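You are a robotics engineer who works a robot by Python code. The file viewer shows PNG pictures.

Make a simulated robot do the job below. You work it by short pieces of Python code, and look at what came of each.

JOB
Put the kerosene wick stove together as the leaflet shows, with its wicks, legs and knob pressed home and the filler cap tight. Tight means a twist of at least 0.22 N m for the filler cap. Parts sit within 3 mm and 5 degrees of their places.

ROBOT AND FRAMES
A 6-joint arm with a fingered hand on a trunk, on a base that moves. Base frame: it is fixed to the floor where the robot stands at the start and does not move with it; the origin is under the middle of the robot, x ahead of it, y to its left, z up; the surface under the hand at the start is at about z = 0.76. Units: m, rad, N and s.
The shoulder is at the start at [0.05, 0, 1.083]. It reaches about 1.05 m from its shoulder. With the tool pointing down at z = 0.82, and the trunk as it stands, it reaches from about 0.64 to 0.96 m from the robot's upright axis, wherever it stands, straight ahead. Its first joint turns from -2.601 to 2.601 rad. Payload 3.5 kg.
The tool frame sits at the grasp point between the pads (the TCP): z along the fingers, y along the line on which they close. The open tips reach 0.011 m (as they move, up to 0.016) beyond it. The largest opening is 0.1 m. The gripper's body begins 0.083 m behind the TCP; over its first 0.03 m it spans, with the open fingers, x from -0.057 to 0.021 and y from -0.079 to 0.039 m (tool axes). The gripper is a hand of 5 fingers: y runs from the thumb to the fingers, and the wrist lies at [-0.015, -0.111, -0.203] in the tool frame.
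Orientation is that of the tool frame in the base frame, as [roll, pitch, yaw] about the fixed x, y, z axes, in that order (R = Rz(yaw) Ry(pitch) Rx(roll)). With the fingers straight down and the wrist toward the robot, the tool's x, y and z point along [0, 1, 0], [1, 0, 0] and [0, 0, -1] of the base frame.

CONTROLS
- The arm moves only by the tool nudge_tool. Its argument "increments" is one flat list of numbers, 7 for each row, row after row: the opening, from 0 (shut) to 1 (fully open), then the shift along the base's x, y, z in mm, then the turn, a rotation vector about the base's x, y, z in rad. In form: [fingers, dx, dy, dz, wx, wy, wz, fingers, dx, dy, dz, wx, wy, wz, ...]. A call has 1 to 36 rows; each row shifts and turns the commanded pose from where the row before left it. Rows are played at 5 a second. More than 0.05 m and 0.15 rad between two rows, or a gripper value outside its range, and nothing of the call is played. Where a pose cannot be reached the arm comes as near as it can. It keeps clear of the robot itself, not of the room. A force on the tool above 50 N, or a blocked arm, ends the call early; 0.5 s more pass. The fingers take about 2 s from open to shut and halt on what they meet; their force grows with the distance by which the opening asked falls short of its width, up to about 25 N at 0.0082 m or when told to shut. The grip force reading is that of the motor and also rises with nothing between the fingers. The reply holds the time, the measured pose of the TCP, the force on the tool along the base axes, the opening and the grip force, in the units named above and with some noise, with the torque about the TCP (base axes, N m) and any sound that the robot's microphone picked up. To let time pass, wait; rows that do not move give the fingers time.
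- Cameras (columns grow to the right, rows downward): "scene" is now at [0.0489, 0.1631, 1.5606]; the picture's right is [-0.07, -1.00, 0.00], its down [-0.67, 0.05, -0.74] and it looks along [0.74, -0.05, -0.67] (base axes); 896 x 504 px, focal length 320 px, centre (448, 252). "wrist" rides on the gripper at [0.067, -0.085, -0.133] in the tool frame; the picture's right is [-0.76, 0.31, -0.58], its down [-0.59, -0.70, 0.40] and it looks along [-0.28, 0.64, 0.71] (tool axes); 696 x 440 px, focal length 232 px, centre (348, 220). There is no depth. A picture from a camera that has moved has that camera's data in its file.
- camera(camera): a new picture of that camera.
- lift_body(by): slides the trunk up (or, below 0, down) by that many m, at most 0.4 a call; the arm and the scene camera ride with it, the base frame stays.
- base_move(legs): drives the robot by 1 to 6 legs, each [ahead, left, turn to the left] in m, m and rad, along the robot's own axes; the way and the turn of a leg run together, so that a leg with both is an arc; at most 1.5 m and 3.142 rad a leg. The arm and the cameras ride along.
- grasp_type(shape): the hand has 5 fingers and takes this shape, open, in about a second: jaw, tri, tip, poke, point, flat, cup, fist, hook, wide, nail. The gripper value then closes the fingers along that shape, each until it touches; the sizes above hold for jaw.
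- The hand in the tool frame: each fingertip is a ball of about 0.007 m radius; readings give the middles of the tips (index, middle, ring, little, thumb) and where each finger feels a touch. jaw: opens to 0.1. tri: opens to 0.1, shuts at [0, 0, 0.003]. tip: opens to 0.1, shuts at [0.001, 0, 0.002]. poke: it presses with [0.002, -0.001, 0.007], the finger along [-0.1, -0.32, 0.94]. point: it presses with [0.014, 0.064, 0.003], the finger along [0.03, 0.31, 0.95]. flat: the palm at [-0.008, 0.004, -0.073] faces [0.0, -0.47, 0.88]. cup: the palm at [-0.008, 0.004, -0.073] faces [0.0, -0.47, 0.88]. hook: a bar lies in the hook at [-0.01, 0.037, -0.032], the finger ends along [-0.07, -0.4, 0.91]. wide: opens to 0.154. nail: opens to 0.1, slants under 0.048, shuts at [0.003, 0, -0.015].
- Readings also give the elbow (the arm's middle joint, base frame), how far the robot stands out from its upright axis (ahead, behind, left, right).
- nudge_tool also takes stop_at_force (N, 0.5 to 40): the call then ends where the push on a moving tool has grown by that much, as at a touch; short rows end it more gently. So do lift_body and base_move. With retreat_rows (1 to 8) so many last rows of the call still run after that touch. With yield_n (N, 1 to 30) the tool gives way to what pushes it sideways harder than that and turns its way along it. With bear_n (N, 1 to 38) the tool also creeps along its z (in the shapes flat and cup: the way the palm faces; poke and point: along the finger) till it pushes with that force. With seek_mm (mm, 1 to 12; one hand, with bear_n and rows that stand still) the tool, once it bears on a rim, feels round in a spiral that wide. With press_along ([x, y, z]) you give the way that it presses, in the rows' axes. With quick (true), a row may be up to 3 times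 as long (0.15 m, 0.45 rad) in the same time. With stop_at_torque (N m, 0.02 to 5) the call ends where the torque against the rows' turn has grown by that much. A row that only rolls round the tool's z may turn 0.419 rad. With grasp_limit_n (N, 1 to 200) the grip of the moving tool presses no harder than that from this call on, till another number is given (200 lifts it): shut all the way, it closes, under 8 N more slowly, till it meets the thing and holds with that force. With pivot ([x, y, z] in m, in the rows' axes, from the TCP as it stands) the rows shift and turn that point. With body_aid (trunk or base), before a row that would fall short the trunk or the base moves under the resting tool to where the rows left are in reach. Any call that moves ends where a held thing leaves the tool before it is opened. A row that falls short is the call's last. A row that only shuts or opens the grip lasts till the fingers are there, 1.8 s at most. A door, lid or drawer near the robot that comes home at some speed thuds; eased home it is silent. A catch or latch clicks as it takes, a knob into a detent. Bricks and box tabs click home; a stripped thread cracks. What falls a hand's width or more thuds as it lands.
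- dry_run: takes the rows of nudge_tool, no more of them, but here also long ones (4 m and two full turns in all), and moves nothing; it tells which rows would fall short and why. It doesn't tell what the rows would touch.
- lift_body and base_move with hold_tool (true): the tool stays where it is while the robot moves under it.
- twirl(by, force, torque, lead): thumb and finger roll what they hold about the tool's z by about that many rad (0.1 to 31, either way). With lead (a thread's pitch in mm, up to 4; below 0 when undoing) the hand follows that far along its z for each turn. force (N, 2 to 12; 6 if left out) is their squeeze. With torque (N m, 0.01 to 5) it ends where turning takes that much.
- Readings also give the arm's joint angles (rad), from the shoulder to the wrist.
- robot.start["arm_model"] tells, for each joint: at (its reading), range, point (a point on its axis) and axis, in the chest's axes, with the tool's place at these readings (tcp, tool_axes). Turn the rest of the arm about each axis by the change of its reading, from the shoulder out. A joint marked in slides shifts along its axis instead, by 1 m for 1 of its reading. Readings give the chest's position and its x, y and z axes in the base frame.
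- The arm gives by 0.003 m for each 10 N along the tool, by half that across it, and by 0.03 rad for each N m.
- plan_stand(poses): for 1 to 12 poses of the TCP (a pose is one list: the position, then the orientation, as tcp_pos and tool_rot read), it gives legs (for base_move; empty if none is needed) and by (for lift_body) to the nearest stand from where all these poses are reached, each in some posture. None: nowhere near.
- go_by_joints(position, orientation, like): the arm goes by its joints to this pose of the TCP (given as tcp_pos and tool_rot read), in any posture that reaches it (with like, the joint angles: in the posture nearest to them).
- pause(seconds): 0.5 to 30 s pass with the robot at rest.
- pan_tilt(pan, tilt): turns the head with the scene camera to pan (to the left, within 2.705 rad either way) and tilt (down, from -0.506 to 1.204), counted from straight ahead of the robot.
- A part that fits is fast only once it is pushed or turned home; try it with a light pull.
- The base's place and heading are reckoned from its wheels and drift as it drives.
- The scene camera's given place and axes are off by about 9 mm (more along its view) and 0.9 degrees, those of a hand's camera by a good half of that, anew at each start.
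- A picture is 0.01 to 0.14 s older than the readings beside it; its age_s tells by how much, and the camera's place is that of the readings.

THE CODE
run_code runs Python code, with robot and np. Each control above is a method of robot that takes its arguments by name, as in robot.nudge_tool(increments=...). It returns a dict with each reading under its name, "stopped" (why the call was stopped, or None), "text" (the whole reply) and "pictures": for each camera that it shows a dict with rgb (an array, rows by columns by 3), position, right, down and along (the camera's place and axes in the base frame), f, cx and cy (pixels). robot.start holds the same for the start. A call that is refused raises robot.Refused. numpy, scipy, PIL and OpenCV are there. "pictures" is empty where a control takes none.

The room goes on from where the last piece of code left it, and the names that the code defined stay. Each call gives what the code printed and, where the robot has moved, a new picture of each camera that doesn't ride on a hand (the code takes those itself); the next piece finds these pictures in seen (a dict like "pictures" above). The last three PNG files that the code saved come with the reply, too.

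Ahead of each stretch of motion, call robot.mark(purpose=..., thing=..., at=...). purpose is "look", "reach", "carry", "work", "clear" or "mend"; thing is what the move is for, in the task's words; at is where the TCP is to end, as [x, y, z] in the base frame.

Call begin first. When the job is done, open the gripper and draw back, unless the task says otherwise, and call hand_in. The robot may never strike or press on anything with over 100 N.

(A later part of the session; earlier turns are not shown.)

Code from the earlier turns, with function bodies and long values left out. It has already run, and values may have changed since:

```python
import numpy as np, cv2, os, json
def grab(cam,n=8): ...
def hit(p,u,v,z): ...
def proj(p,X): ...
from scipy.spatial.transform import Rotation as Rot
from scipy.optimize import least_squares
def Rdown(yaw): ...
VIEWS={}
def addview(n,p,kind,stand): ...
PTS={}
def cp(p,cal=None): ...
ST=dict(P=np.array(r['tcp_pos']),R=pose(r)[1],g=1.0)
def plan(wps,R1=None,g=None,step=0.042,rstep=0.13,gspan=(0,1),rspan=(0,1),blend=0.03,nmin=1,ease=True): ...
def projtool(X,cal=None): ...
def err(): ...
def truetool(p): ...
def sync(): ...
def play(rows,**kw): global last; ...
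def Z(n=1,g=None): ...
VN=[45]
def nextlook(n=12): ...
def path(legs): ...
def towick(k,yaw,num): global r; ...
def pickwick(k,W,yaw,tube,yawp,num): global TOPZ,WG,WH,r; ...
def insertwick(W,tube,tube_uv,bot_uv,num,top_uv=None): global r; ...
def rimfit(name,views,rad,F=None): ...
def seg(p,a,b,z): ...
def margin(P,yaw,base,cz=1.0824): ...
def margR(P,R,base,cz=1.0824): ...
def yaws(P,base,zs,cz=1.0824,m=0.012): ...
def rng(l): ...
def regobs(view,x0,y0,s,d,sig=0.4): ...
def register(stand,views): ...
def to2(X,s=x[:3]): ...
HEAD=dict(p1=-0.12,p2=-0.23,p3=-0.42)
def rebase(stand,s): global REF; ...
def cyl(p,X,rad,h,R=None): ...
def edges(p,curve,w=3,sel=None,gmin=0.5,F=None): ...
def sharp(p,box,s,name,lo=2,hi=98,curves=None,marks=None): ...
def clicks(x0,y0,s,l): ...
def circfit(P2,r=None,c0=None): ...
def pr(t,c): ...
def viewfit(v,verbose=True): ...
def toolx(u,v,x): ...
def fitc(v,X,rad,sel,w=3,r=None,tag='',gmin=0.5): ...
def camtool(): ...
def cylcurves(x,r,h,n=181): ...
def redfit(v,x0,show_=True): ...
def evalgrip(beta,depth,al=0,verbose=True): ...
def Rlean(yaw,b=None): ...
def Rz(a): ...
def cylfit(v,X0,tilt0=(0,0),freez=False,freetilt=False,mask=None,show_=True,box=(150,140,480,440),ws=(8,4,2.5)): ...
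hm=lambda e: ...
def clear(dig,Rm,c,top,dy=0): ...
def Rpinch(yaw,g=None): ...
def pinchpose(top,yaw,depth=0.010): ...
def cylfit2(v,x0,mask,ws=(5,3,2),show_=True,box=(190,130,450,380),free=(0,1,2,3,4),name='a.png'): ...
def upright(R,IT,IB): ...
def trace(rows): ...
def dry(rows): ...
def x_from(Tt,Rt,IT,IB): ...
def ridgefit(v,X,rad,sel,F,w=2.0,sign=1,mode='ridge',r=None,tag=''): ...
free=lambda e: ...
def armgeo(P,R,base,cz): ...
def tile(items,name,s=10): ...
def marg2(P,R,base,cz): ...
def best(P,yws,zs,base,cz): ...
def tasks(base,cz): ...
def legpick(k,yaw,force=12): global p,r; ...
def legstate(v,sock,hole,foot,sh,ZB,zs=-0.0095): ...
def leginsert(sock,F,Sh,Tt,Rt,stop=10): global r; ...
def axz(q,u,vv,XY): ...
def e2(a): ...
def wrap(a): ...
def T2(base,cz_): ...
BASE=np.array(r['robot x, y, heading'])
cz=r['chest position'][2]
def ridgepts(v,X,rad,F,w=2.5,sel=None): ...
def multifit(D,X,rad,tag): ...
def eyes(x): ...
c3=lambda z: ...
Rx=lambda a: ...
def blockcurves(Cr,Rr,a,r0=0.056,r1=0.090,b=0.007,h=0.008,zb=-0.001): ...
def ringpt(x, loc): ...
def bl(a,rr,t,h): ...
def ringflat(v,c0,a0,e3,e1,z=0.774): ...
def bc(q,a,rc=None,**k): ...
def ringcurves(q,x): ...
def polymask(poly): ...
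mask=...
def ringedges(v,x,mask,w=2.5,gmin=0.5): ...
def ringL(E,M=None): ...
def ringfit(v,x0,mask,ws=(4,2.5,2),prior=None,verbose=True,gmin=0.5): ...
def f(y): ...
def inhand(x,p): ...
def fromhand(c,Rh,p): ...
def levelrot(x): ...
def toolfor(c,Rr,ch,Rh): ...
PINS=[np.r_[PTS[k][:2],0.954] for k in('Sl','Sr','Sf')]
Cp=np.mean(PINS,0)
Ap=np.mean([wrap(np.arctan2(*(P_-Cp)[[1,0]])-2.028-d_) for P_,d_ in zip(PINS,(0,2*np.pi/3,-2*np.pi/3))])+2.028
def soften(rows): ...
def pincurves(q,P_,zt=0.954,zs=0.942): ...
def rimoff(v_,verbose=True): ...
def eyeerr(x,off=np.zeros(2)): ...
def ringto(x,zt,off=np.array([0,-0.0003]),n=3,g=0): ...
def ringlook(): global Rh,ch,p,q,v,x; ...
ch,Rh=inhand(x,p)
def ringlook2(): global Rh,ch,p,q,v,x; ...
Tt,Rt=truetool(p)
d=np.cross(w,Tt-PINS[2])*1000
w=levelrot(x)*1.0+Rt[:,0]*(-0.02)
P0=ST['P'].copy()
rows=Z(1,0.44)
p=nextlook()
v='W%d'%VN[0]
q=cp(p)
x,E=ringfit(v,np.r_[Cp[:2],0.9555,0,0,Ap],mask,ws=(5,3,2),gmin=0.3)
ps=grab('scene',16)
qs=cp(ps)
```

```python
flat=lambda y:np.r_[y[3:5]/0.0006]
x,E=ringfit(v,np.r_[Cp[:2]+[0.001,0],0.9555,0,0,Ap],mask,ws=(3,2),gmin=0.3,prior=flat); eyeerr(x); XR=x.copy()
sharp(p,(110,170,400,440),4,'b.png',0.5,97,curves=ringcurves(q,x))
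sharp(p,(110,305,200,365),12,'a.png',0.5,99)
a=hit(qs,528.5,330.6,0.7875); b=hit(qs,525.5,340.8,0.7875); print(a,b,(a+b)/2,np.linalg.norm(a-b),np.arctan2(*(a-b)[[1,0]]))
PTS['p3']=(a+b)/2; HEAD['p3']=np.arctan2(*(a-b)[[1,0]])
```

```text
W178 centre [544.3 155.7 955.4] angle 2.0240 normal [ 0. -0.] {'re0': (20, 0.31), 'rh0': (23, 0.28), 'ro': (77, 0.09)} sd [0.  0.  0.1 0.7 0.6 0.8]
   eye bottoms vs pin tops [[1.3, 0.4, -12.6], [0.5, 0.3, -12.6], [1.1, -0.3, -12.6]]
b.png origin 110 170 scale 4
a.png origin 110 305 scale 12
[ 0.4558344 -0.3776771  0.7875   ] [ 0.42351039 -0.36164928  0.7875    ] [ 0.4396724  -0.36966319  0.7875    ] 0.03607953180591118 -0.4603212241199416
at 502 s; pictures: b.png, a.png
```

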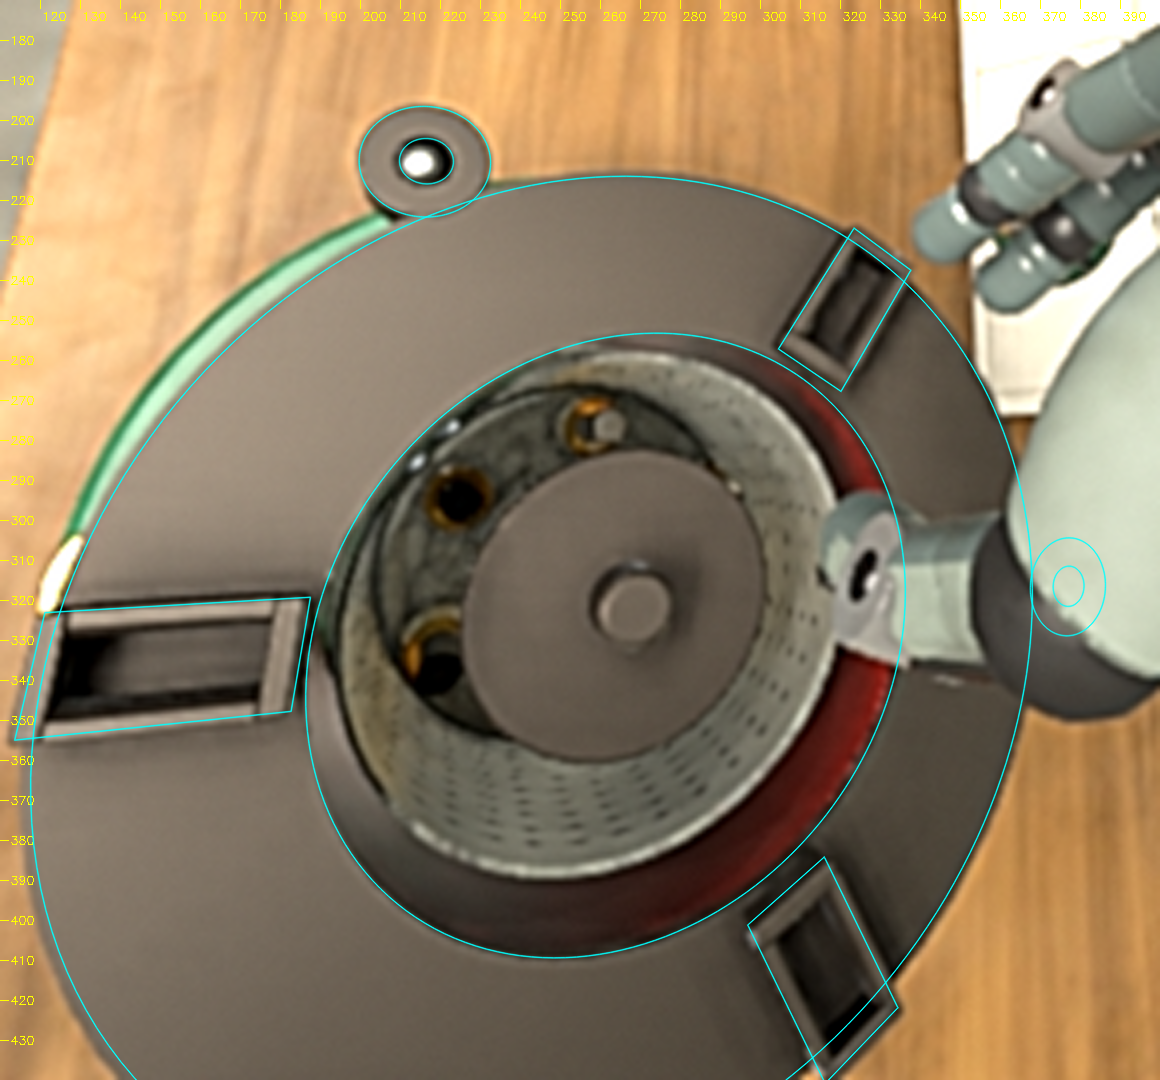

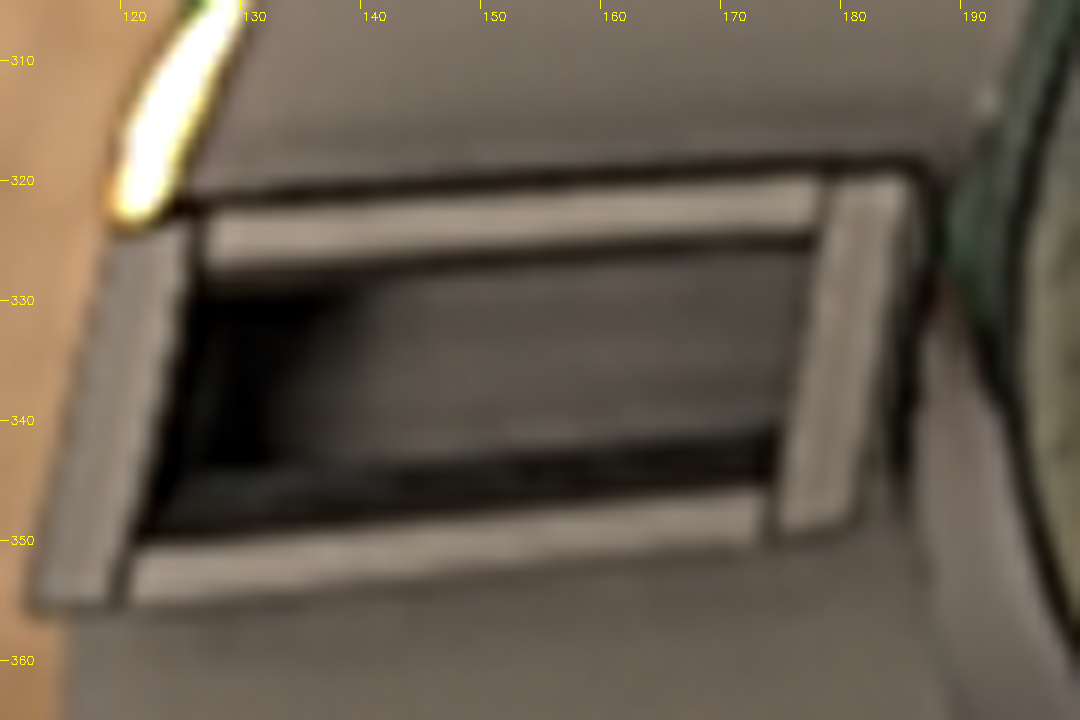

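```python
Rr=Rot.from_rotvec(XR[3:]).as_matrix()@Rz(np.pi/3)
for uv in((200,272),(815,235),(772,482),(133,545)): print((Rr.T@(hit(q,110+uv[0]/12,305+uv[1]/12,XR[2]+0.007)-XR[:3])*1000).round(1))
PTS['ring']=XR[:3].copy(); RA=XR[5]
SLOT={'near':RA+np.pi/3,'fl':RA-np.pi/3,'fr':RA-np.pi}
for k,a in SLOT.items(): PTS['s_'+k]=PTS['ring']+0.073*e2(a)+[0,0,0.007]
for k,a in zip(('eyeL','eyeR','eyeF'),(0,2*np.pi/3,-2*np.pi/3)): PTS[k]=PTS['ring']+0.1*e2(RA+a)
y3=HEAD['p3']+np.pi/2; Rg=Rdown(y3); H=np.r_[PTS['p3'][:2],0.815]
print(y3,marg2(H,Rg,BASE,cz),marg2(H-[0,0,0.03],Rg,BASE,cz))
sync(); rows=plan([np.array([0.53,-0.02,1.01]),np.array([0.475,-0.25,0.93]),H+[0.002,0.012,0.04],H],R1=Rg,g=0.26,blend=0.09,rspan=(0,0.7),gspan=(0.1,0.8)); t=dry(rows); print(len(rows),t)
if 'every row' in t:
    robot.mark(purpose='reach',thing='first pan support',at=[float(x_) for x_ in np.r_[H[:2],0.784]])
    r=play(rows); print(r['fingertips'])
    p=nextlook(); v='W%d'%VN[0]; q=cp(p); sharp(p,(270,225,390,325),9,'b.png',0.5,99,marks=[proj(q,PTS['p3'])])
```

```text
[86.5 -5.7  7. ]
[61.2 -5.6  7. ]
[61.2  6.5  7. ]
[86.6  6.5  7. ]
1.1104751026749549 0.014051929648120784 0.017778553642212355
18 every row is in reach
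t=506.2 n=18 P [ 438.6 -367.1  812.7] yaw 1.110 err [-1.1  2.5 -2.3] [-4.  4. -0.] F [0.3, -0.3, 0.6] T [0.0, 0.02, 0.04] gap 0.0256 grip 0.0 
[[0.0084, 0.0202, 0.0036], [-0.0089, 0.0198, 0.0028], [-0.0241, -0.0167, -0.0411], [-0.0336, -0.016, -0.0494], [0.0, -0.0207, 0.0023]]
b.png origin 270 225 scale 9
at 506 s; pictures: scene, b.png
```

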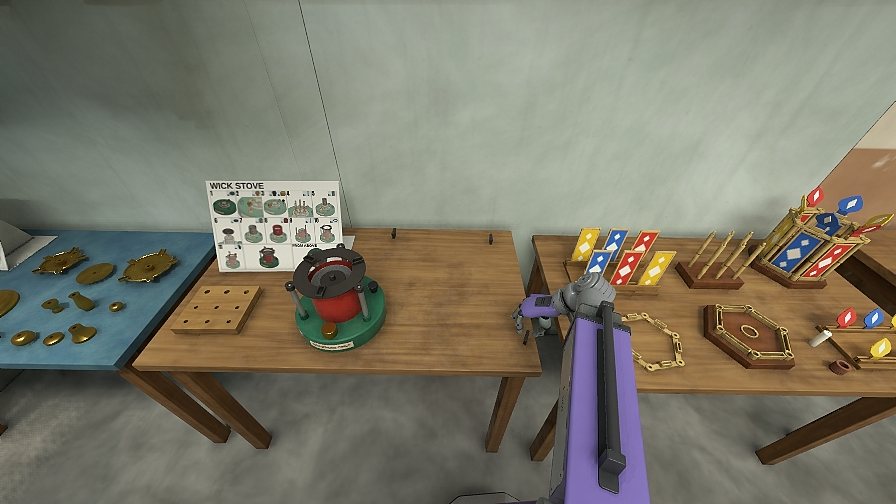

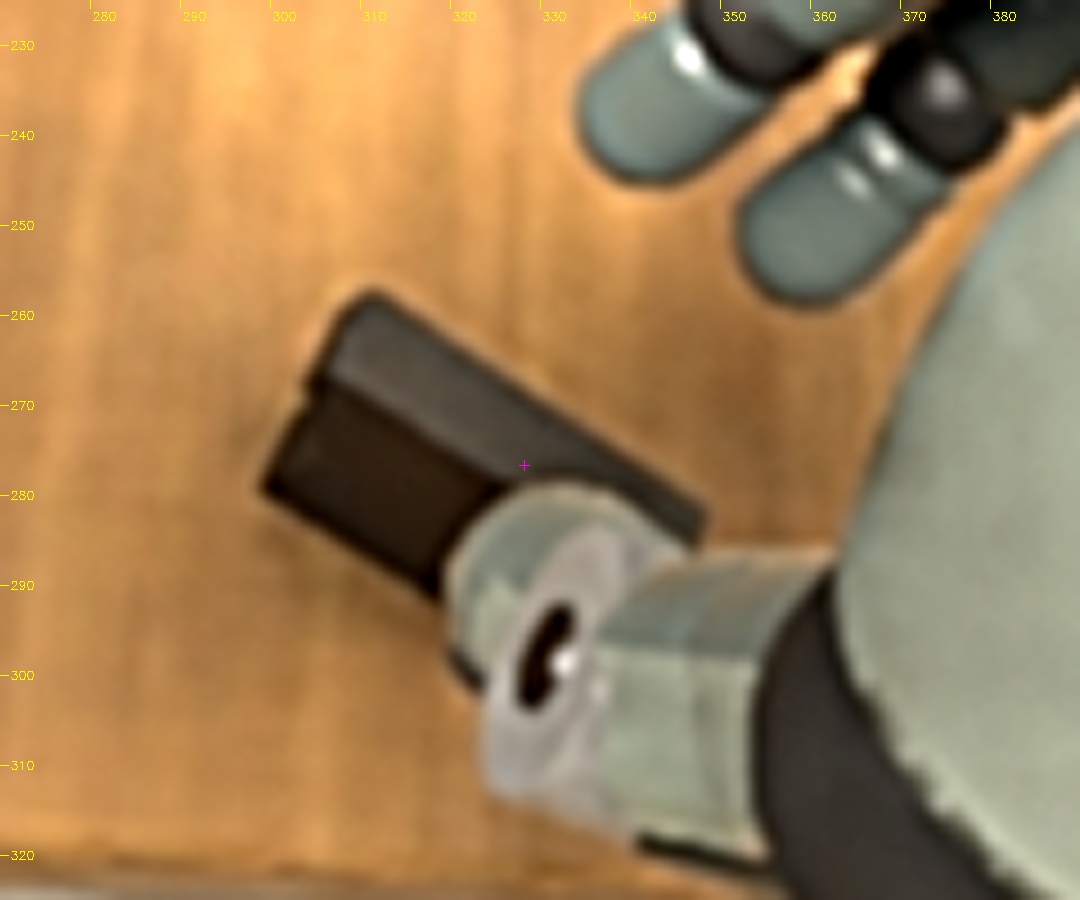

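```python
def H9(uv,z,box=(270,225),s=9): return hit(q,box[0]+uv[0]/s,box[1]+uv[1]/s,z)
for z in(0.785,0.7875,0.790):
    A_,B_,D_=H9((370,281),z),H9((314,374),z),H9((716,513),z); u=(D_-A_)/np.linalg.norm(D_-A_); n=np.array([-u[1],u[0],0])
    b1,b2=H9((257,488),0.761),H9((440,604),0.761); c=(A_+D_)/2+(B_-A_)@n*n/2
    print(z,'len',np.linalg.norm(D_-A_).round(4),'thick',((B_-A_)@n).round(4),(B_-A_)@u,'head',np.arctan2(u[1],u[0]).round(3),'centre',c.round(4),'foot',np.round([(b1-c)@u,(b1-c)@n,(b2-c)@u,(b2-c)@n],4))
ps=grab('scene',16); addview('SM',ps,'scene',3); ps['off']=VIEWS['SI']['off']; qs=cp(ps)
sharp(ps,(280,235,395,355),8,'a.png',0.5,99.5,curves=ringcurves(qs,XR));
```

```text
0.785 len 0.0397 thick -0.0101 -0.0006951970455731023 head -0.446 centre [ 0.4416 -0.3675  0.785 ] foot [-0.0136 -0.006   0.0078 -0.0062]
0.7875 len 0.0391 thick -0.01 -0.0006842198619240326 head -0.446 centre [ 0.4401 -0.3682  0.7875] foot [-0.0126 -0.0048  0.0088 -0.0049]
0.79 len 0.0384 thick -0.0098 -0.0006732426782749064 head -0.446 centre [ 0.4386 -0.369   0.79  ] foot [-0.0115 -0.0035  0.0099 -0.0036]
a.png origin 280 235 scale 8
at 506 s; pictures: a.png
```

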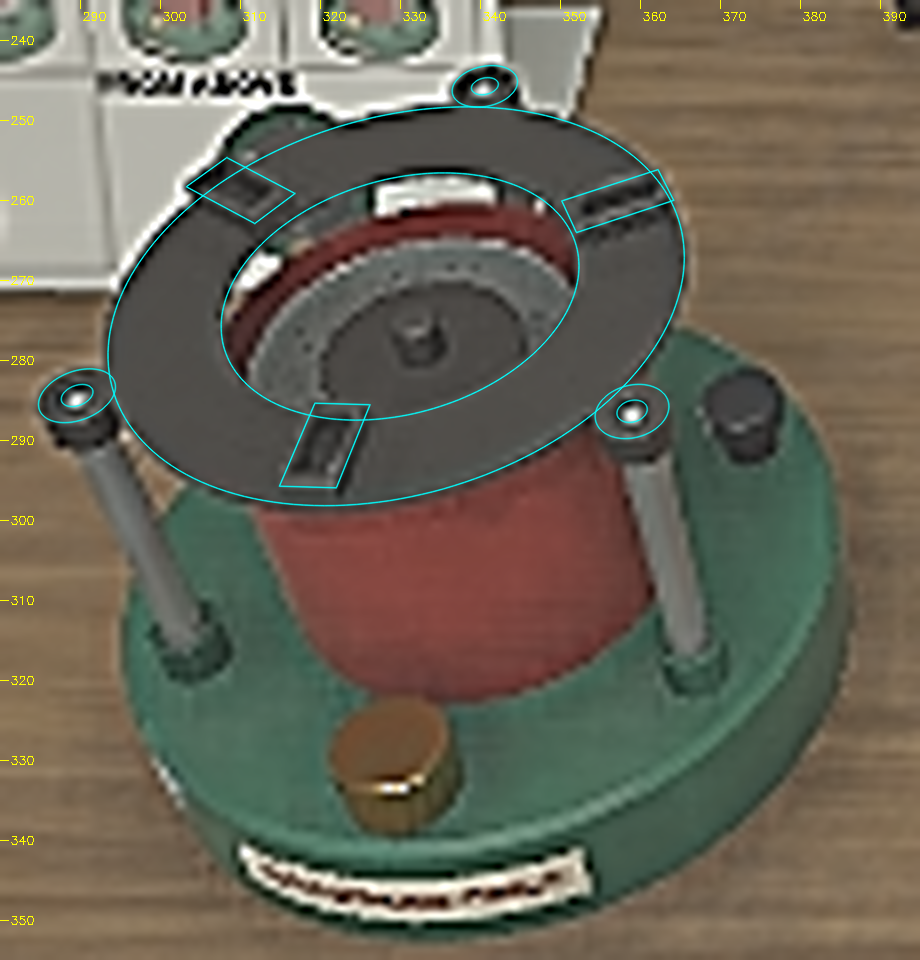

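```python
def suppick(c,head,R=None,force=12,sgn=1):
    global r,p,v,q,INS
    sync(); Rg=Rdown(head+sgn*np.pi/2) if R is None else R; G=np.r_[c[:2],0.7815]-Rg@np.array([0,0,0.003])
    Tt,Rt=truetool(p); G2=G+ST['P']-Tt
    r=play(plan([G2+[0,0,0.018],G2],R1=Rg,step=0.012,blend=0.01,rspan=(0,0.6)))
    if r['stopped'] or abs(r['ft_force'][2])>2.5: print('unexpected'); return False
    p=nextlook(8); Tt,Rt=truetool(p); e=Tt-G; print('miss',(e*1000).round(1))
    pre=[[0.2,*(-e*1000),0,0,0]]+Z(1,0.2) if (abs(e@Rt[:,1])>0.0012 or np.linalg.norm(e)>0.0022) else []
    r=play(pre+Z(3,0),grasp_limit_n=force); print(r['fingertips'])
    p=nextlook(); v='W%d'%VN[0]; q=cp(p); return True
def supcurves(q_,c,Rs):
    """c: top centre, Rs: x along the top, z up"""
    prof=np.array([(-0.0195,0),(0.0195,0),(0.0195,-0.003),(0.012,-0.0115),(0.012,-0.0265),(-0.012,-0.0265),(-0.012,-0.0115),(-0.0195,-0.003),(-0.0195,0)])
    out=[proj(q_,c+np.c_[prof[:,0],np.full(len(prof),t_),prof[:,1]]@Rs.T) for t_ in(-0.0048,0.0048)]
    return out+[proj(q_,c+np.array([[a,-0.0048,0],[a,0.0048,0]])@Rs.T) for a in(-0.0195,0.0195)]
c3=np.array([0.4401,-0.3682,0.7875]); PTS['p3']=c3; HEAD['p3']=-0.446
sharp(p,(270,225,390,325),9,'a.png',0.5,99,curves=supcurves(q,c3,Rz(-0.446)))
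ok=suppick(c3,-0.446)
sharp(p,(290,220,400,310),10,'b.png',0.5,99,curves=supcurves(q,c3,Rz(-0.446)));
```

```text
a.png origin 270 225 scale 9
t=507.4 n=4 P [ 440.6 -370.   785.9] yaw 1.118 err [ 0.5 -1.8  1.4] [ 5. -4. -7.] F [-0.1, 0.4, 0.7] T [0.04, 0.04, 0.0] gap 0.0256 grip 0.0 
miss [ 0.5 -1.8  1.4]
t=509.5 n=5 P [ 439.7 -368.1  786.2] yaw 1.118 err [ 0.2 -1.7  3.1] [ 5. -3. -7.] F [0.5, 0.2, 0.1] T [0.01, 0.02, -0.02] gap 0.006 grip 10.3 
     mean force : [-0.05, -0.17, 0.06]
     touch : [[0.0076, 0.0017, 0.0024], None, None, None, [0.0016, -0.006, 0.0031]]
[[0.0095, 0.0087, 0.0019], [-0.0076, 0.0116, 0.004], [-0.0241, -0.0167, -0.0411], [-0.0334, -0.0162, -0.0487], [-0.0002, -0.0122, 0.0029]]
b.png origin 290 220 scale 10
at 510 s; pictures: scene, a.png, b.png
```

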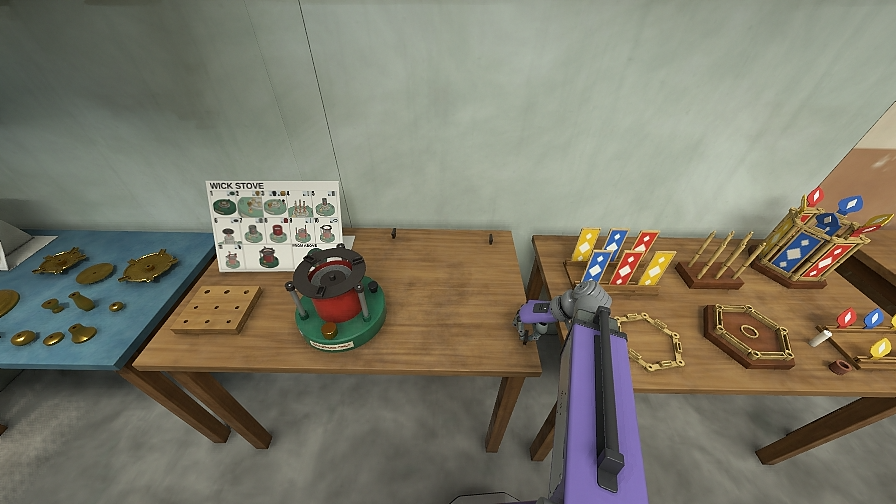

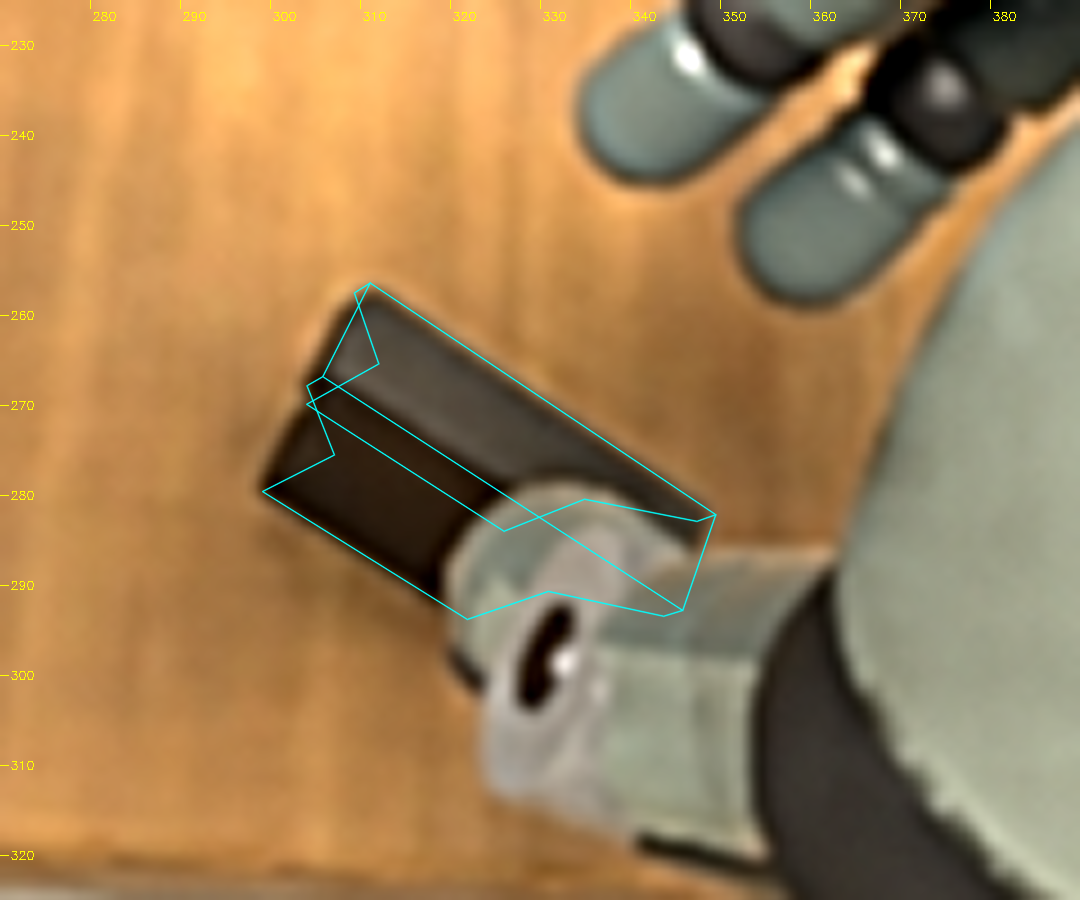

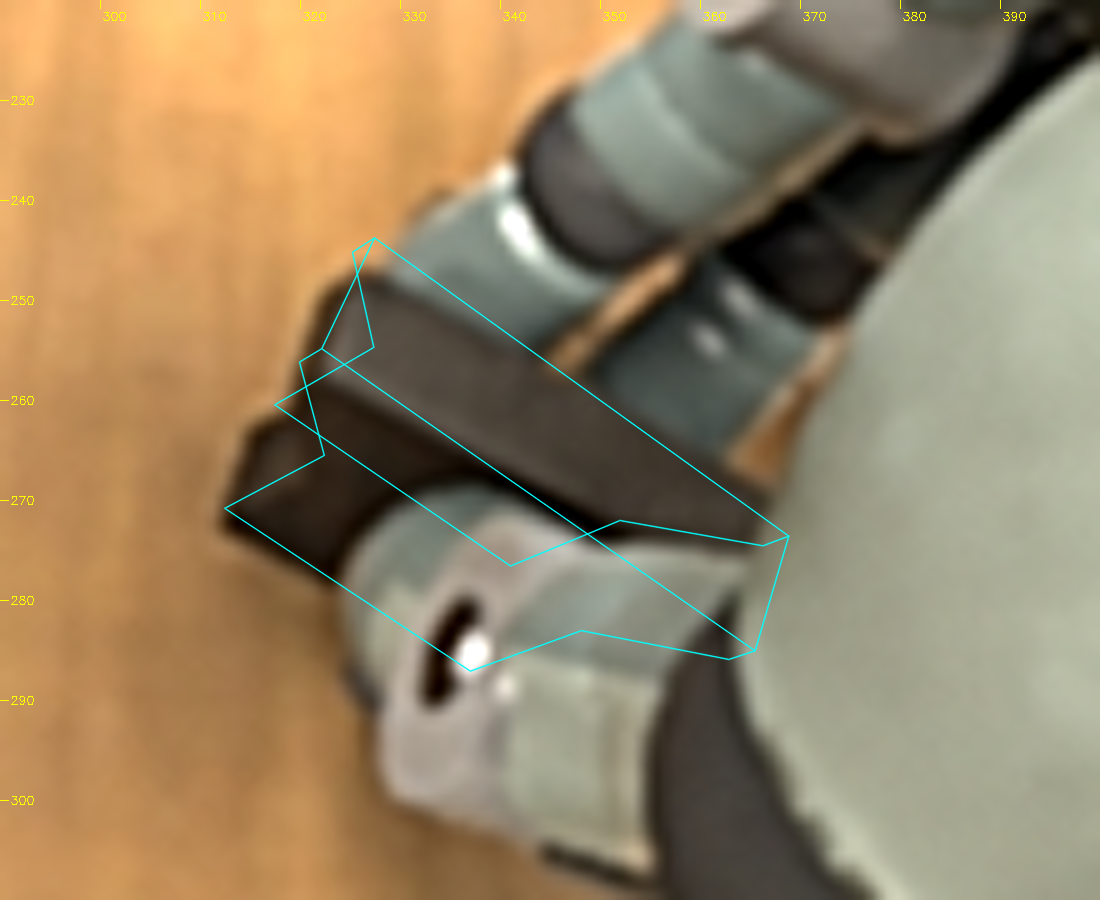

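```python
ZT=truetool(p)[0][2]-0.7875; print('top in tool z',ZT)
robot.mark(purpose='carry',thing='first pan support',at=[float(x_) for x_ in PTS['s_near']+[0,0,0.018]])
sync(); P0=ST['P'].copy()
r=play([[0,0,0,3,0,0,0],[0,0.5,1,9,0,0,0],[0,2,5,16,0,0,0],[0,3,10,18,0,0,0],[0,2,8,10,0,0,0]],grasp_limit_n=16); print(r['fingertips'])
p=nextlook(); v='W%d'%VN[0]; q=cp(p); sharp(p,(300,230,380,295),14,'b.png',0.5,90);
```

```text
top in tool z -0.0013325090863242073
t=511.0 n=5 P [ 447.8 -343.1  842.4] yaw 1.119 err [0.6 1.  0.2] [-1. -1.  1.] F [-0.5, 0.2, 0.0] T [0.04, 0.02, -0.01] gap 0.0047 grip 16.3 
     touch : [[0.009, 0.004, 0.0019], [-0.0106, 0.0036, 0.0032], None, None, [-0.0001, -0.0041, 0.0035]]
[[0.0095, 0.0087, 0.0019], [-0.0106, 0.0092, 0.0031], [-0.023, -0.0196, -0.0537], [-0.0316, -0.0173, -0.0624], [-0.0002, -0.0095, 0.0026]]
b.png origin 300 230 scale 14
at 511 s; pictures: scene, b.png
```

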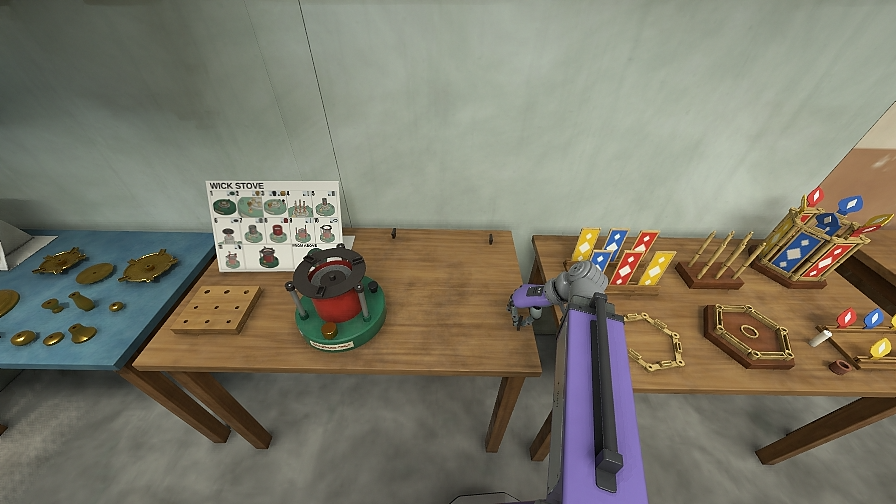

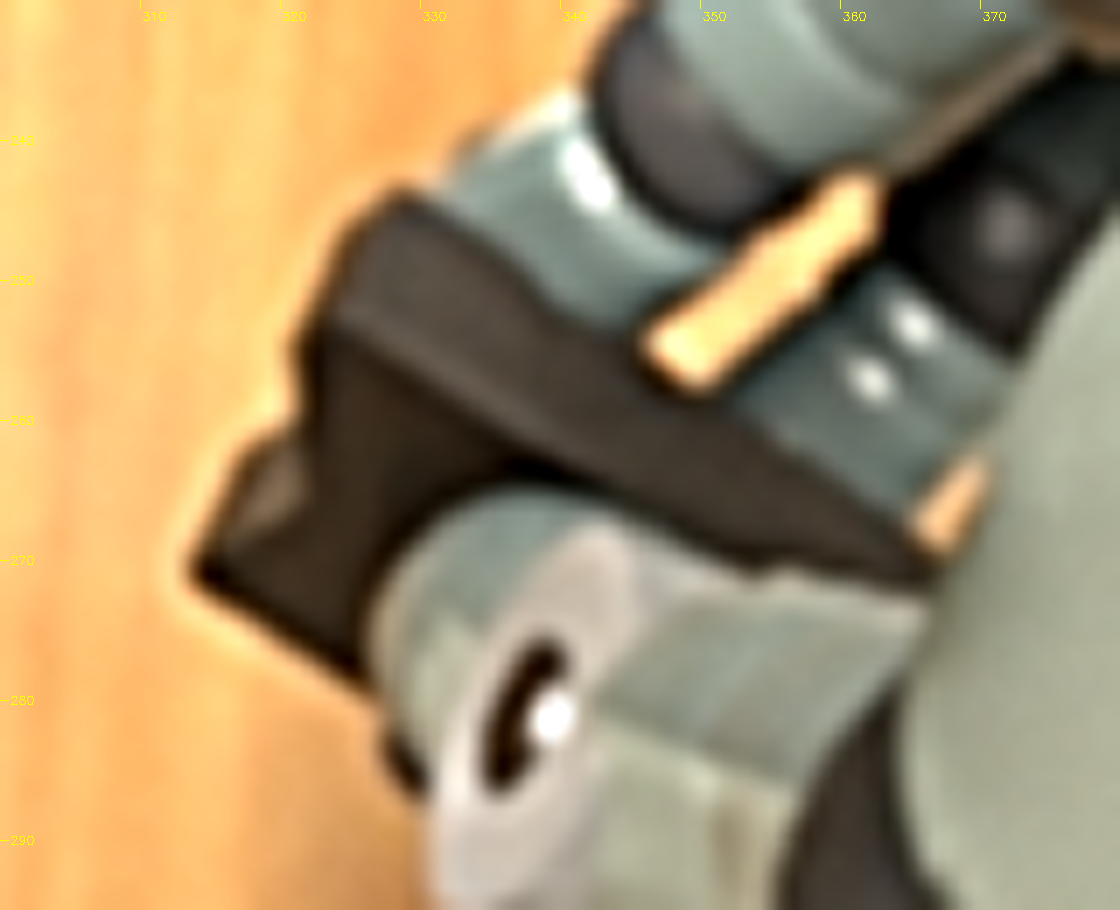

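```python
SW,STH,STW,SHT=0.0195,0.0048,0.012,0.0265
def supfit(pts,lines,org,s_,ZT,x0=None):
    """pose of the support in the tool frame: origin top centre, z toward the tab"""
    U=lambda uv:np.array(org)+np.array(uv)/s_
    K={'tf':(SW,STH,0),'tn':(SW,-STH,0),'fn':(STW,-STH,SHT),'ff':(STW,STH,SHT)}
    LN={'tf':((SW,STH,0),(-SW,STH,0)),'tn':((SW,-STH,0),(-SW,-STH,0)),'fn':((STW,-STH,SHT),(-STW,-STH,SHT))}
    def f(y):
        R_=Rot.from_rotvec(y[3:]).as_matrix(); P_=lambda a:projtool(y[:3]+R_@np.array(a)); out=[]
        for k,uv in pts.items(): out+=list((P_(K[k])-U(uv))/0.5)
        for k,l in lines.items():
            a,b=P_(LN[k][0]),P_(LN[k][1]); n=np.array([-(b-a)[1],(b-a)[0]])/np.linalg.norm(b-a)
            out+=[(U(uv)-a)@n/0.35 for uv in l]
        gp=y[:3]+R_@[0,0,0.003-ZT]
        return np.r_[out,(y[2]-ZT)/0.0006,(gp[1]-0.0)/0.001,y[4]/0.05,y[3]/0.15]
    s=least_squares(f,np.array([0,0,ZT,0,0,0.]) if x0 is None else x0,x_scale=[1e-3]*3+[1e-2]*3); y=s.x
    R_=Rot.from_rotvec(y[3:]).as_matrix(); print('in hand',(y*1000).round(1),'foot',((y[:3]+R_@[0,0,SHT])*1000).round(1),'res',s.fun.round(1),'sd',(np.sqrt(np.diag(np.linalg.inv(s.jac.T@s.jac)))*1000).round(1)); return y
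def supcurvesT(y):
    R_=Rot.from_rotvec(y[3:]).as_matrix(); prof=np.array([(-SW,0),(SW,0),(SW,0.003),(STW,0.0115),(STW,SHT),(-STW,SHT),(-STW,0.0115),(-SW,0.003),(-SW,0)])
    out=[projtool(y[:3]+np.c_[prof[:,0],np.full(len(prof),t_),prof[:,1]]@R_.T) for t_ in(-STH,STH)]
    return out+[projtool(y[:3]+np.array([[a,-STH,z_],[a,STH,z_]])@R_.T) for a,z_ in((SW,0),(STW,SHT))]
ys=supfit({'tf':(395,180),'tn':(325,310),'fn':(183,575),'ff':(245,450)},{'tf':[(520,266),(680,378),(930,545)],'tn':[(450,385),(560,450)],'fn':[(365,690)]},(300,230),14,ZT)
sharp(p,(300,230,380,295),14,'a.png',0.5,90,curves=supcurvesT(ys))
def suptool(ys,slot,yaw,h):
    """tool pose with the support upright over the slot, its foot h above the block's top"""
    Rs=Rot.from_rotvec(ys[3:]).as_matrix(); Rg=Rdown(yaw)@Rs.T; foot=ys[:3]+Rs@[0,0,SHT]
    return PTS['ring']+0.0736*e2(SLOT[slot])+[0,0,0.007+h]-Rg@foot,Rg
for slot in SLOT:
    for sg in(1,-1):
        yw=wrap(SLOT[slot]+sg*np.pi/2); H,Rg=suptool(ys,slot,yw,0.008); H2,_=suptool(ys,slot,yw,-0.008); print(slot,round(yw,2),H.round(3),round(marg2(H,Rg,BASE,cz),3),round(marg2(H2,Rg,BASE,cz),3))
```

```text
in hand [ -0.6   2.5  -1.1 108.5 -21.3  -5.8] foot [-1.2 -0.4 25.2] res [-0.2 -2.   0.9  0.1  0.3  1.1  0.2 -1.   1.8  1.7  0.2 -1.1 -2.8 -1.5
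  0.4  2.  -0.4  0.7] sd [ 0.3  0.4  0.5 10.1 12.6 13.5]
a.png origin 300 230 scale 14
near -1.64 [0.472 0.163 0.996] -0.043 -0.039
near 1.5 [0.47  0.159 0.996] 0.019 0.02
fl 2.55 [0.587 0.215 0.996] -0.058 -0.056
fl -0.59 [0.584 0.219 0.996] 0.039 0.039
fr 0.45 [0.574 0.089 0.996] 0.039 0.039
fr -2.69 [0.579 0.09  0.996] -0.088 -0.084
at 511 s; pictures: a.png
```

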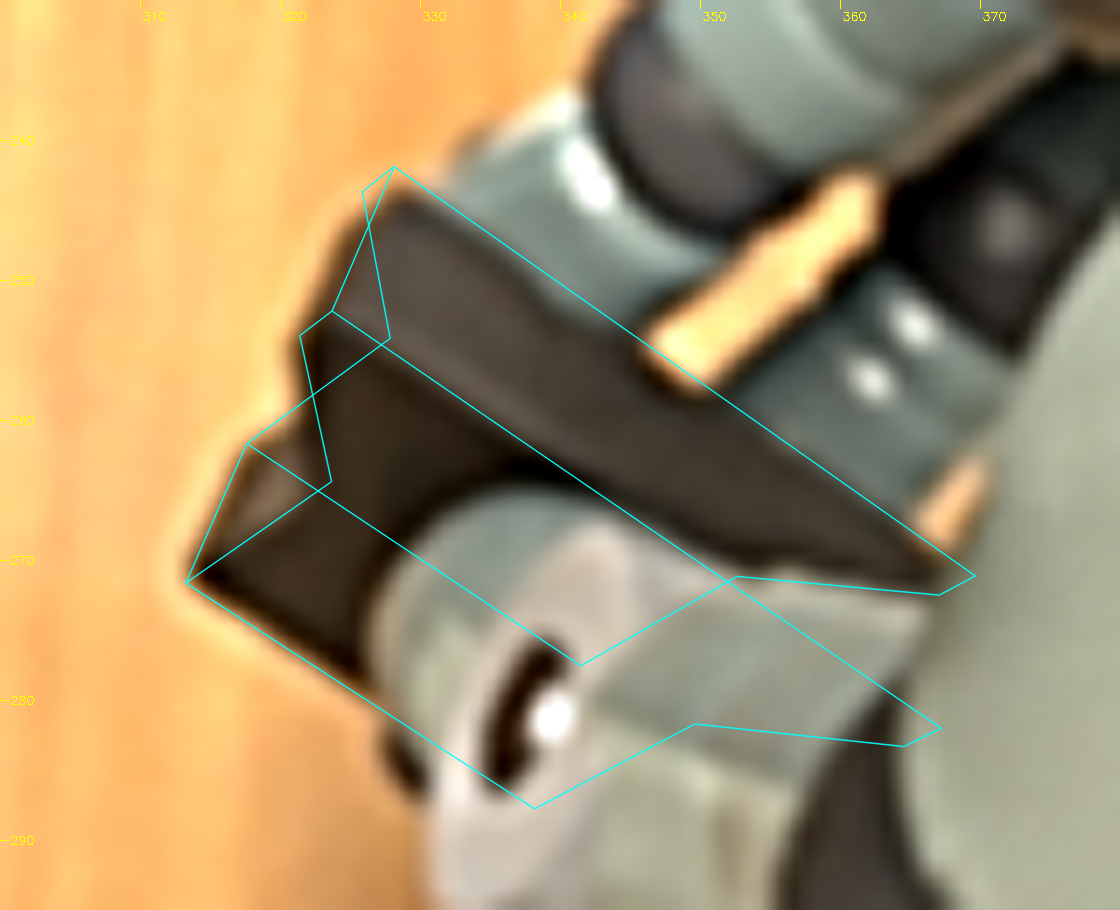

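```python
def supfit(pts,lines,org,s_,ZT,y0=0.0,free=False,ty=0.0):
    U=lambda uv:np.array(org)+np.array(uv)/s_
    def f(y):
        th=y[6]; K={'tf':(SW,th,0),'tn':(SW,-th,0),'fn':(STW,-th,SHT),'ff':(STW,th,SHT)}
        LN={'tf':((SW,th,0),(-SW,th,0)),'tn':((SW,-th,0),(-SW,-th,0)),'fn':((STW,-th,SHT),(-STW,-th,SHT))}
        R_=Rot.from_rotvec(y[3:6]).as_matrix(); P_=lambda a:projtool(y[:3]+R_@np.array(a)); out=[]
        for k,uv in pts.items(): out+=list((P_(K[k])-U(uv))/0.5)
        for k,l in lines.items():
            a,b=P_(LN[k][0]),P_(LN[k][1]); n=np.array([-(b-a)[1],(b-a)[0]])/np.linalg.norm(b-a)
            out+=[(U(uv)-a)@n/(0.35 if k!='tn' else 0.7) for uv in l]
        gp=y[:3]+R_@[0,0,0.003-ZT]
        return np.r_[out,(y[2]-ZT)/0.0008,(gp[1]-y0)/0.0005,(y[4]-ty)/0.05,y[3]/0.15,(th-STH)/(0.002 if free else 0.0001)]
    s=least_squares(f,np.array([0,0,ZT,0,ty,0.,STH]),x_scale=[1e-3]*3+[1e-2]*3+[1e-3]); y=s.x
    R_=Rot.from_rotvec(y[3:6]).as_matrix(); print('in hand',(y*1000).round(1),'foot',((y[:3]+R_@[0,0,SHT])*1000).round(1),'res',s.fun.round(1),'sd',(np.sqrt(np.diag(np.linalg.inv(s.jac.T@s.jac)))*1000).round(1)); return y[:6] if not free else y
ob1=({'tf':(395,180),'tn':(325,310),'fn':(183,575),'ff':(245,450)},{'tf':[(520,266),(680,378),(930,545)],'tn':[(450,385),(560,450)],'fn':[(365,690)]},(300,230),14)
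yy=supfit(*ob1,ZT,free=True); STH=yy[6]; ys=yy[:6]
sharp(p,(300,230,380,295),14,'a.png',0.5,90,curves=supcurvesT(ys));
```

```text
in hand [ -0.1   1.3  -2.8  92.6 -20.2 -17.7   4.3] foot [-0.6 -1.2 23.6] res [-1.  -0.6  1.   0.   0.6  0.3 -0.4 -0.2 -0.1  0.2 -0.7 -0.4 -1.1  0.
 -1.8  1.7 -0.4  0.6 -0.2] sd [ 0.3  0.4  0.6 11.2 12.5 13.8  0.1]
a.png origin 300 230 scale 14
at 511 s; pictures: a.png
```

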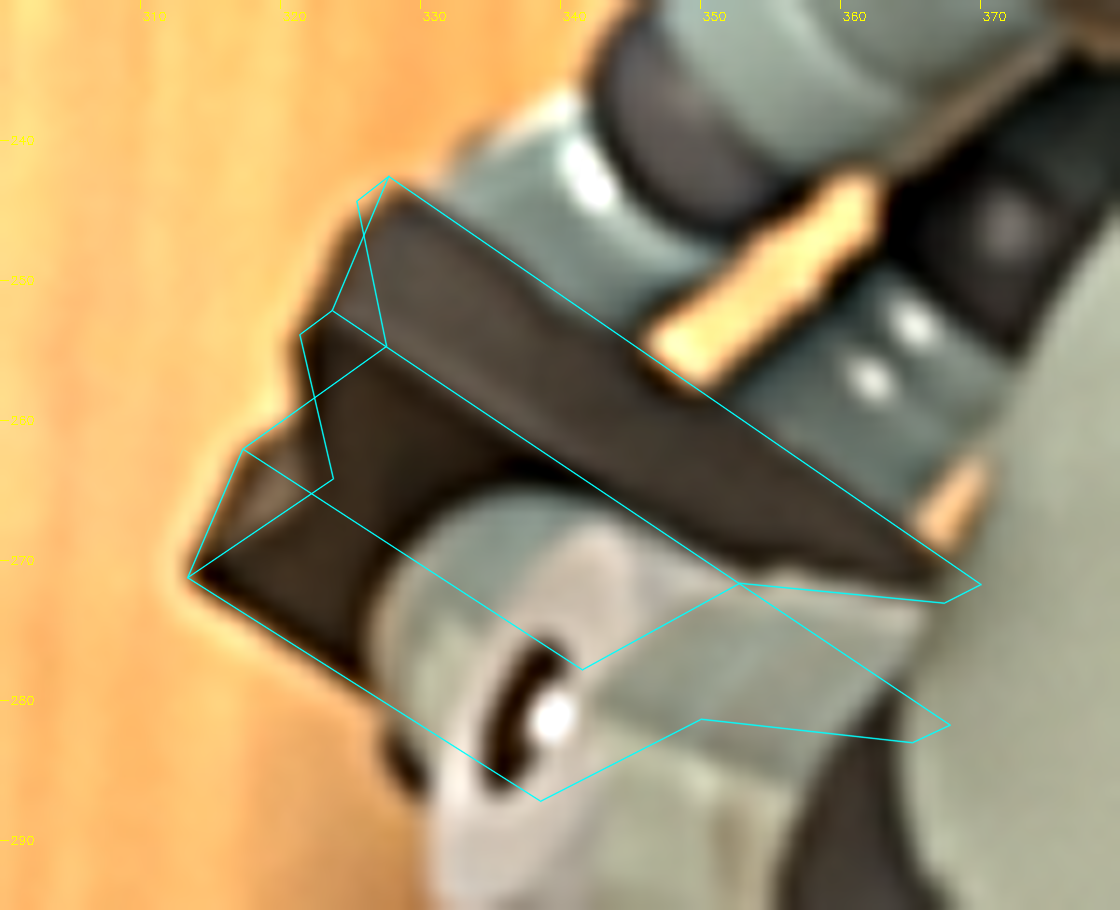

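```python
print([(k,VIEWS[k]['P'].round(4)) for k in list(VIEWS)[-6:] if 'P' in VIEWS[k]])
sharp(VIEWS['W179'],(292,250,356,300),18,'a.png',0.5,70)
sharp(VIEWS['W180'],(303,236,375,286),16,'b.png',0.5,80);
```

```text
[('W179', array([ 0.4386, -0.3671,  0.8127])), ('W180', array([ 0.4406, -0.37  ,  0.7859])), ('W181', array([ 0.4397, -0.3681,  0.7862])), ('W182', array([ 0.4478, -0.3431,  0.8424]))]
a.png origin 292 250 scale 18
b.png origin 303 236 scale 16
at 511 s; pictures: a.png, b.png
```

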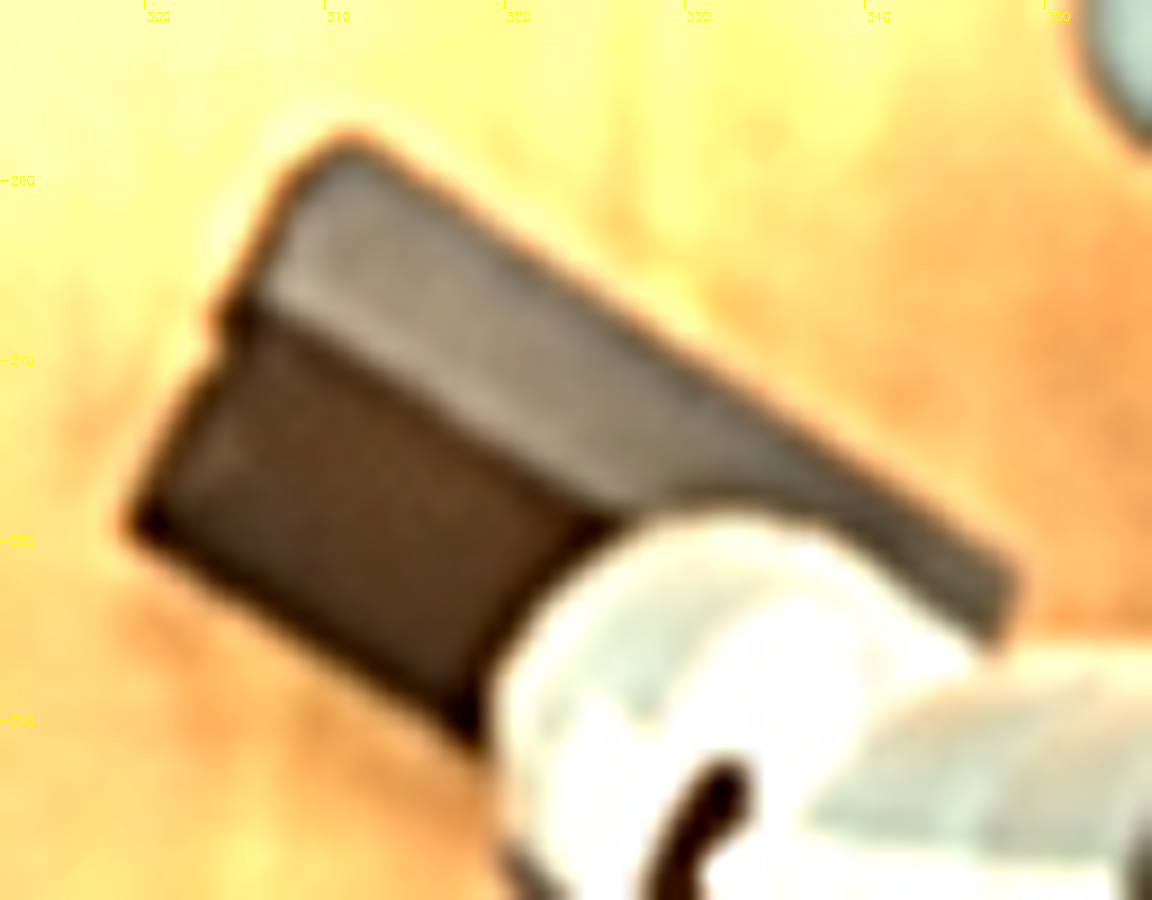

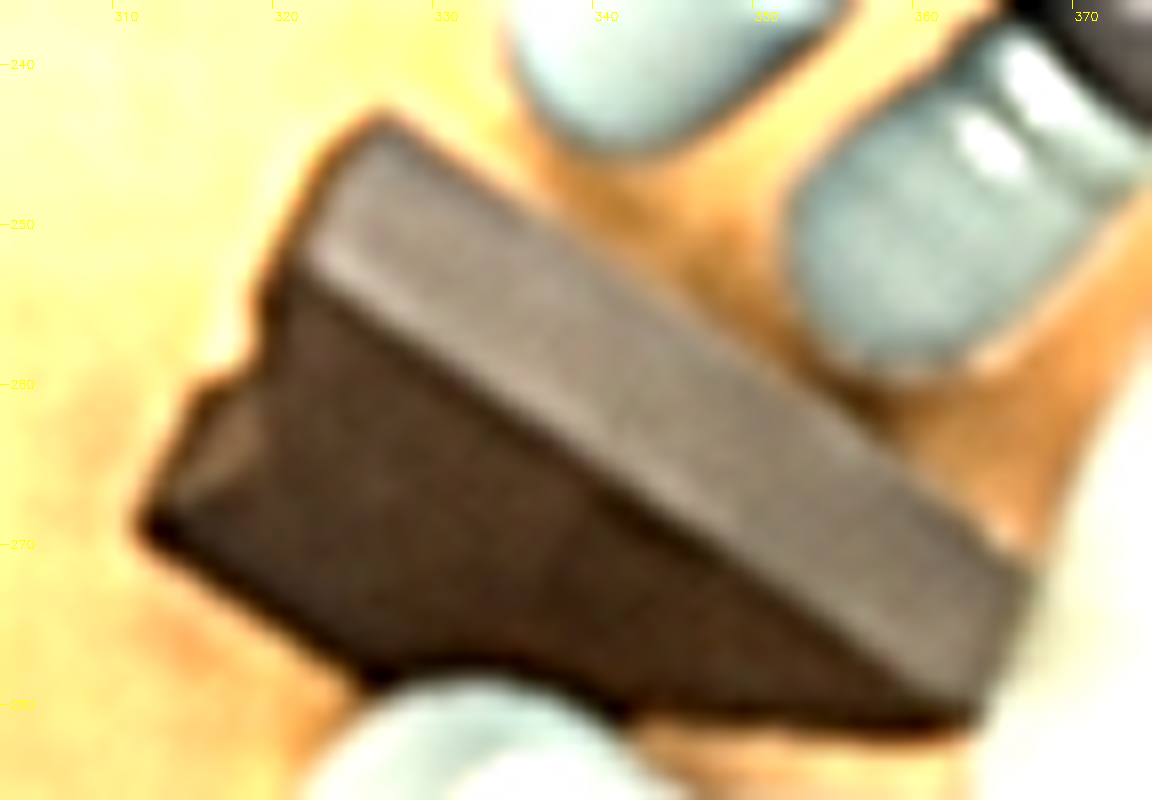

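```python
cal={'W179':({'tf':(345,122),'tn':(250,303),'fn':(118,528),'tfr':(1025,568)},{'tf':[(600,290),(850,452)],'tn':[(420,405),(580,503)],'fn':[(300,648),(450,742)]},(292,250),18),
     'W180':({'tf':(376,102),'tn':(298,262),'fn':(128,528),'ff':(197,383)},{'tf':[(620,270),(940,500)],'tn':[(480,385),(880,668)],'fn':[(250,615),(345,678)]},(303,236),16)}
def f(y):
    sw,th,tw,ht=y[:4]; out=[]
    K={'tf':(sw,th,0),'tn':(sw,-th,0),'fn':(tw,-th,ht),'ff':(tw,th,ht),'tfr':(-sw,th,0)}; LN={'tf':((sw,th,0),(-sw,th,0)),'tn':((sw,-th,0),(-sw,-th,0)),'fn':((tw,-th,ht),(-tw,-th,ht))}
    for j,(v_,(pts,lines,org,s_)) in enumerate(cal.items()):
        q_=cp(VIEWS[v_]); Rs=Rdown(y[6]); c=np.r_[y[4:6],0.761+ht]+y[7+3*j:10+3*j]; P_=lambda a:proj(q_,c+Rs@np.array(a)); U=lambda uv:np.array(org)+np.array(uv)/s_
        for k,uv in pts.items(): out+=list((P_(K[k])-U(uv))/0.5)
        for k,l in lines.items():
            a,b=P_(LN[k][0]),P_(LN[k][1]); n=np.array([-(b-a)[1],(b-a)[0]])/np.linalg.norm(b-a); out+=[(U(uv)-a)@n/(0.35 if k!='tn' else 0.7) for uv in l]
    return np.r_[out,y[7:]/0.0006]
s=least_squares(f,np.r_[0.0195,0.0044,0.012,0.027,0.44,-0.368,1.125,np.zeros(6)],x_scale=1e-3); print((s.x*1000).round(1),s.fun.round(1))
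SW,STH,STW,SHT=s.x[:4]; ZTOP=0.761+SHT
ZT=truetool(VIEWS['W181'])[0][2]-ZTOP-s.x[12]; print(ZT)
ys=supfit(*ob1,ZT)
sharp(p,(300,230,380,295),14,'a.png',0.5,90,curves=supcurvesT(ys));
```

```text
[ 1.890e+01  4.400e+00  1.150e+01  2.820e+01  4.390e+02 -3.688e+02
  1.133e+03 -1.000e-01  4.000e-01  1.000e-01  1.000e-01 -4.000e-01
 -2.000e-01] [-0.2 -0.1  0.6 -0.6 -0.2  0.8 -0.1  0.2 -0.1 -0.5  0.1 -0.1  0.1  0.4
  0.1 -0.5  0.1  0.3 -0.5  0.6  0.2 -0.6 -0.2  0.2 -0.3  0.2  0.1  0.2
 -0.1  0.6  0.2  0.1 -0.6 -0.3]
-0.002811103458915508
in hand [  0.6   0.8  -3.4  51.4 -39.6  -2.9   4.3] foot [-0.5 -0.6 24.7] res [-0.4 -0.7  0.6  0.3  0.2  0.3 -0.1 -0.4  0.4  0.6 -0.3 -0.7 -1.5 -0.4
 -0.7  1.  -0.8  0.3 -1. ] sd [ 0.3  0.4  0.6 10.3 11.9 13.   0.1]
a.png origin 300 230 scale 14
at 511 s; pictures: a.png
```

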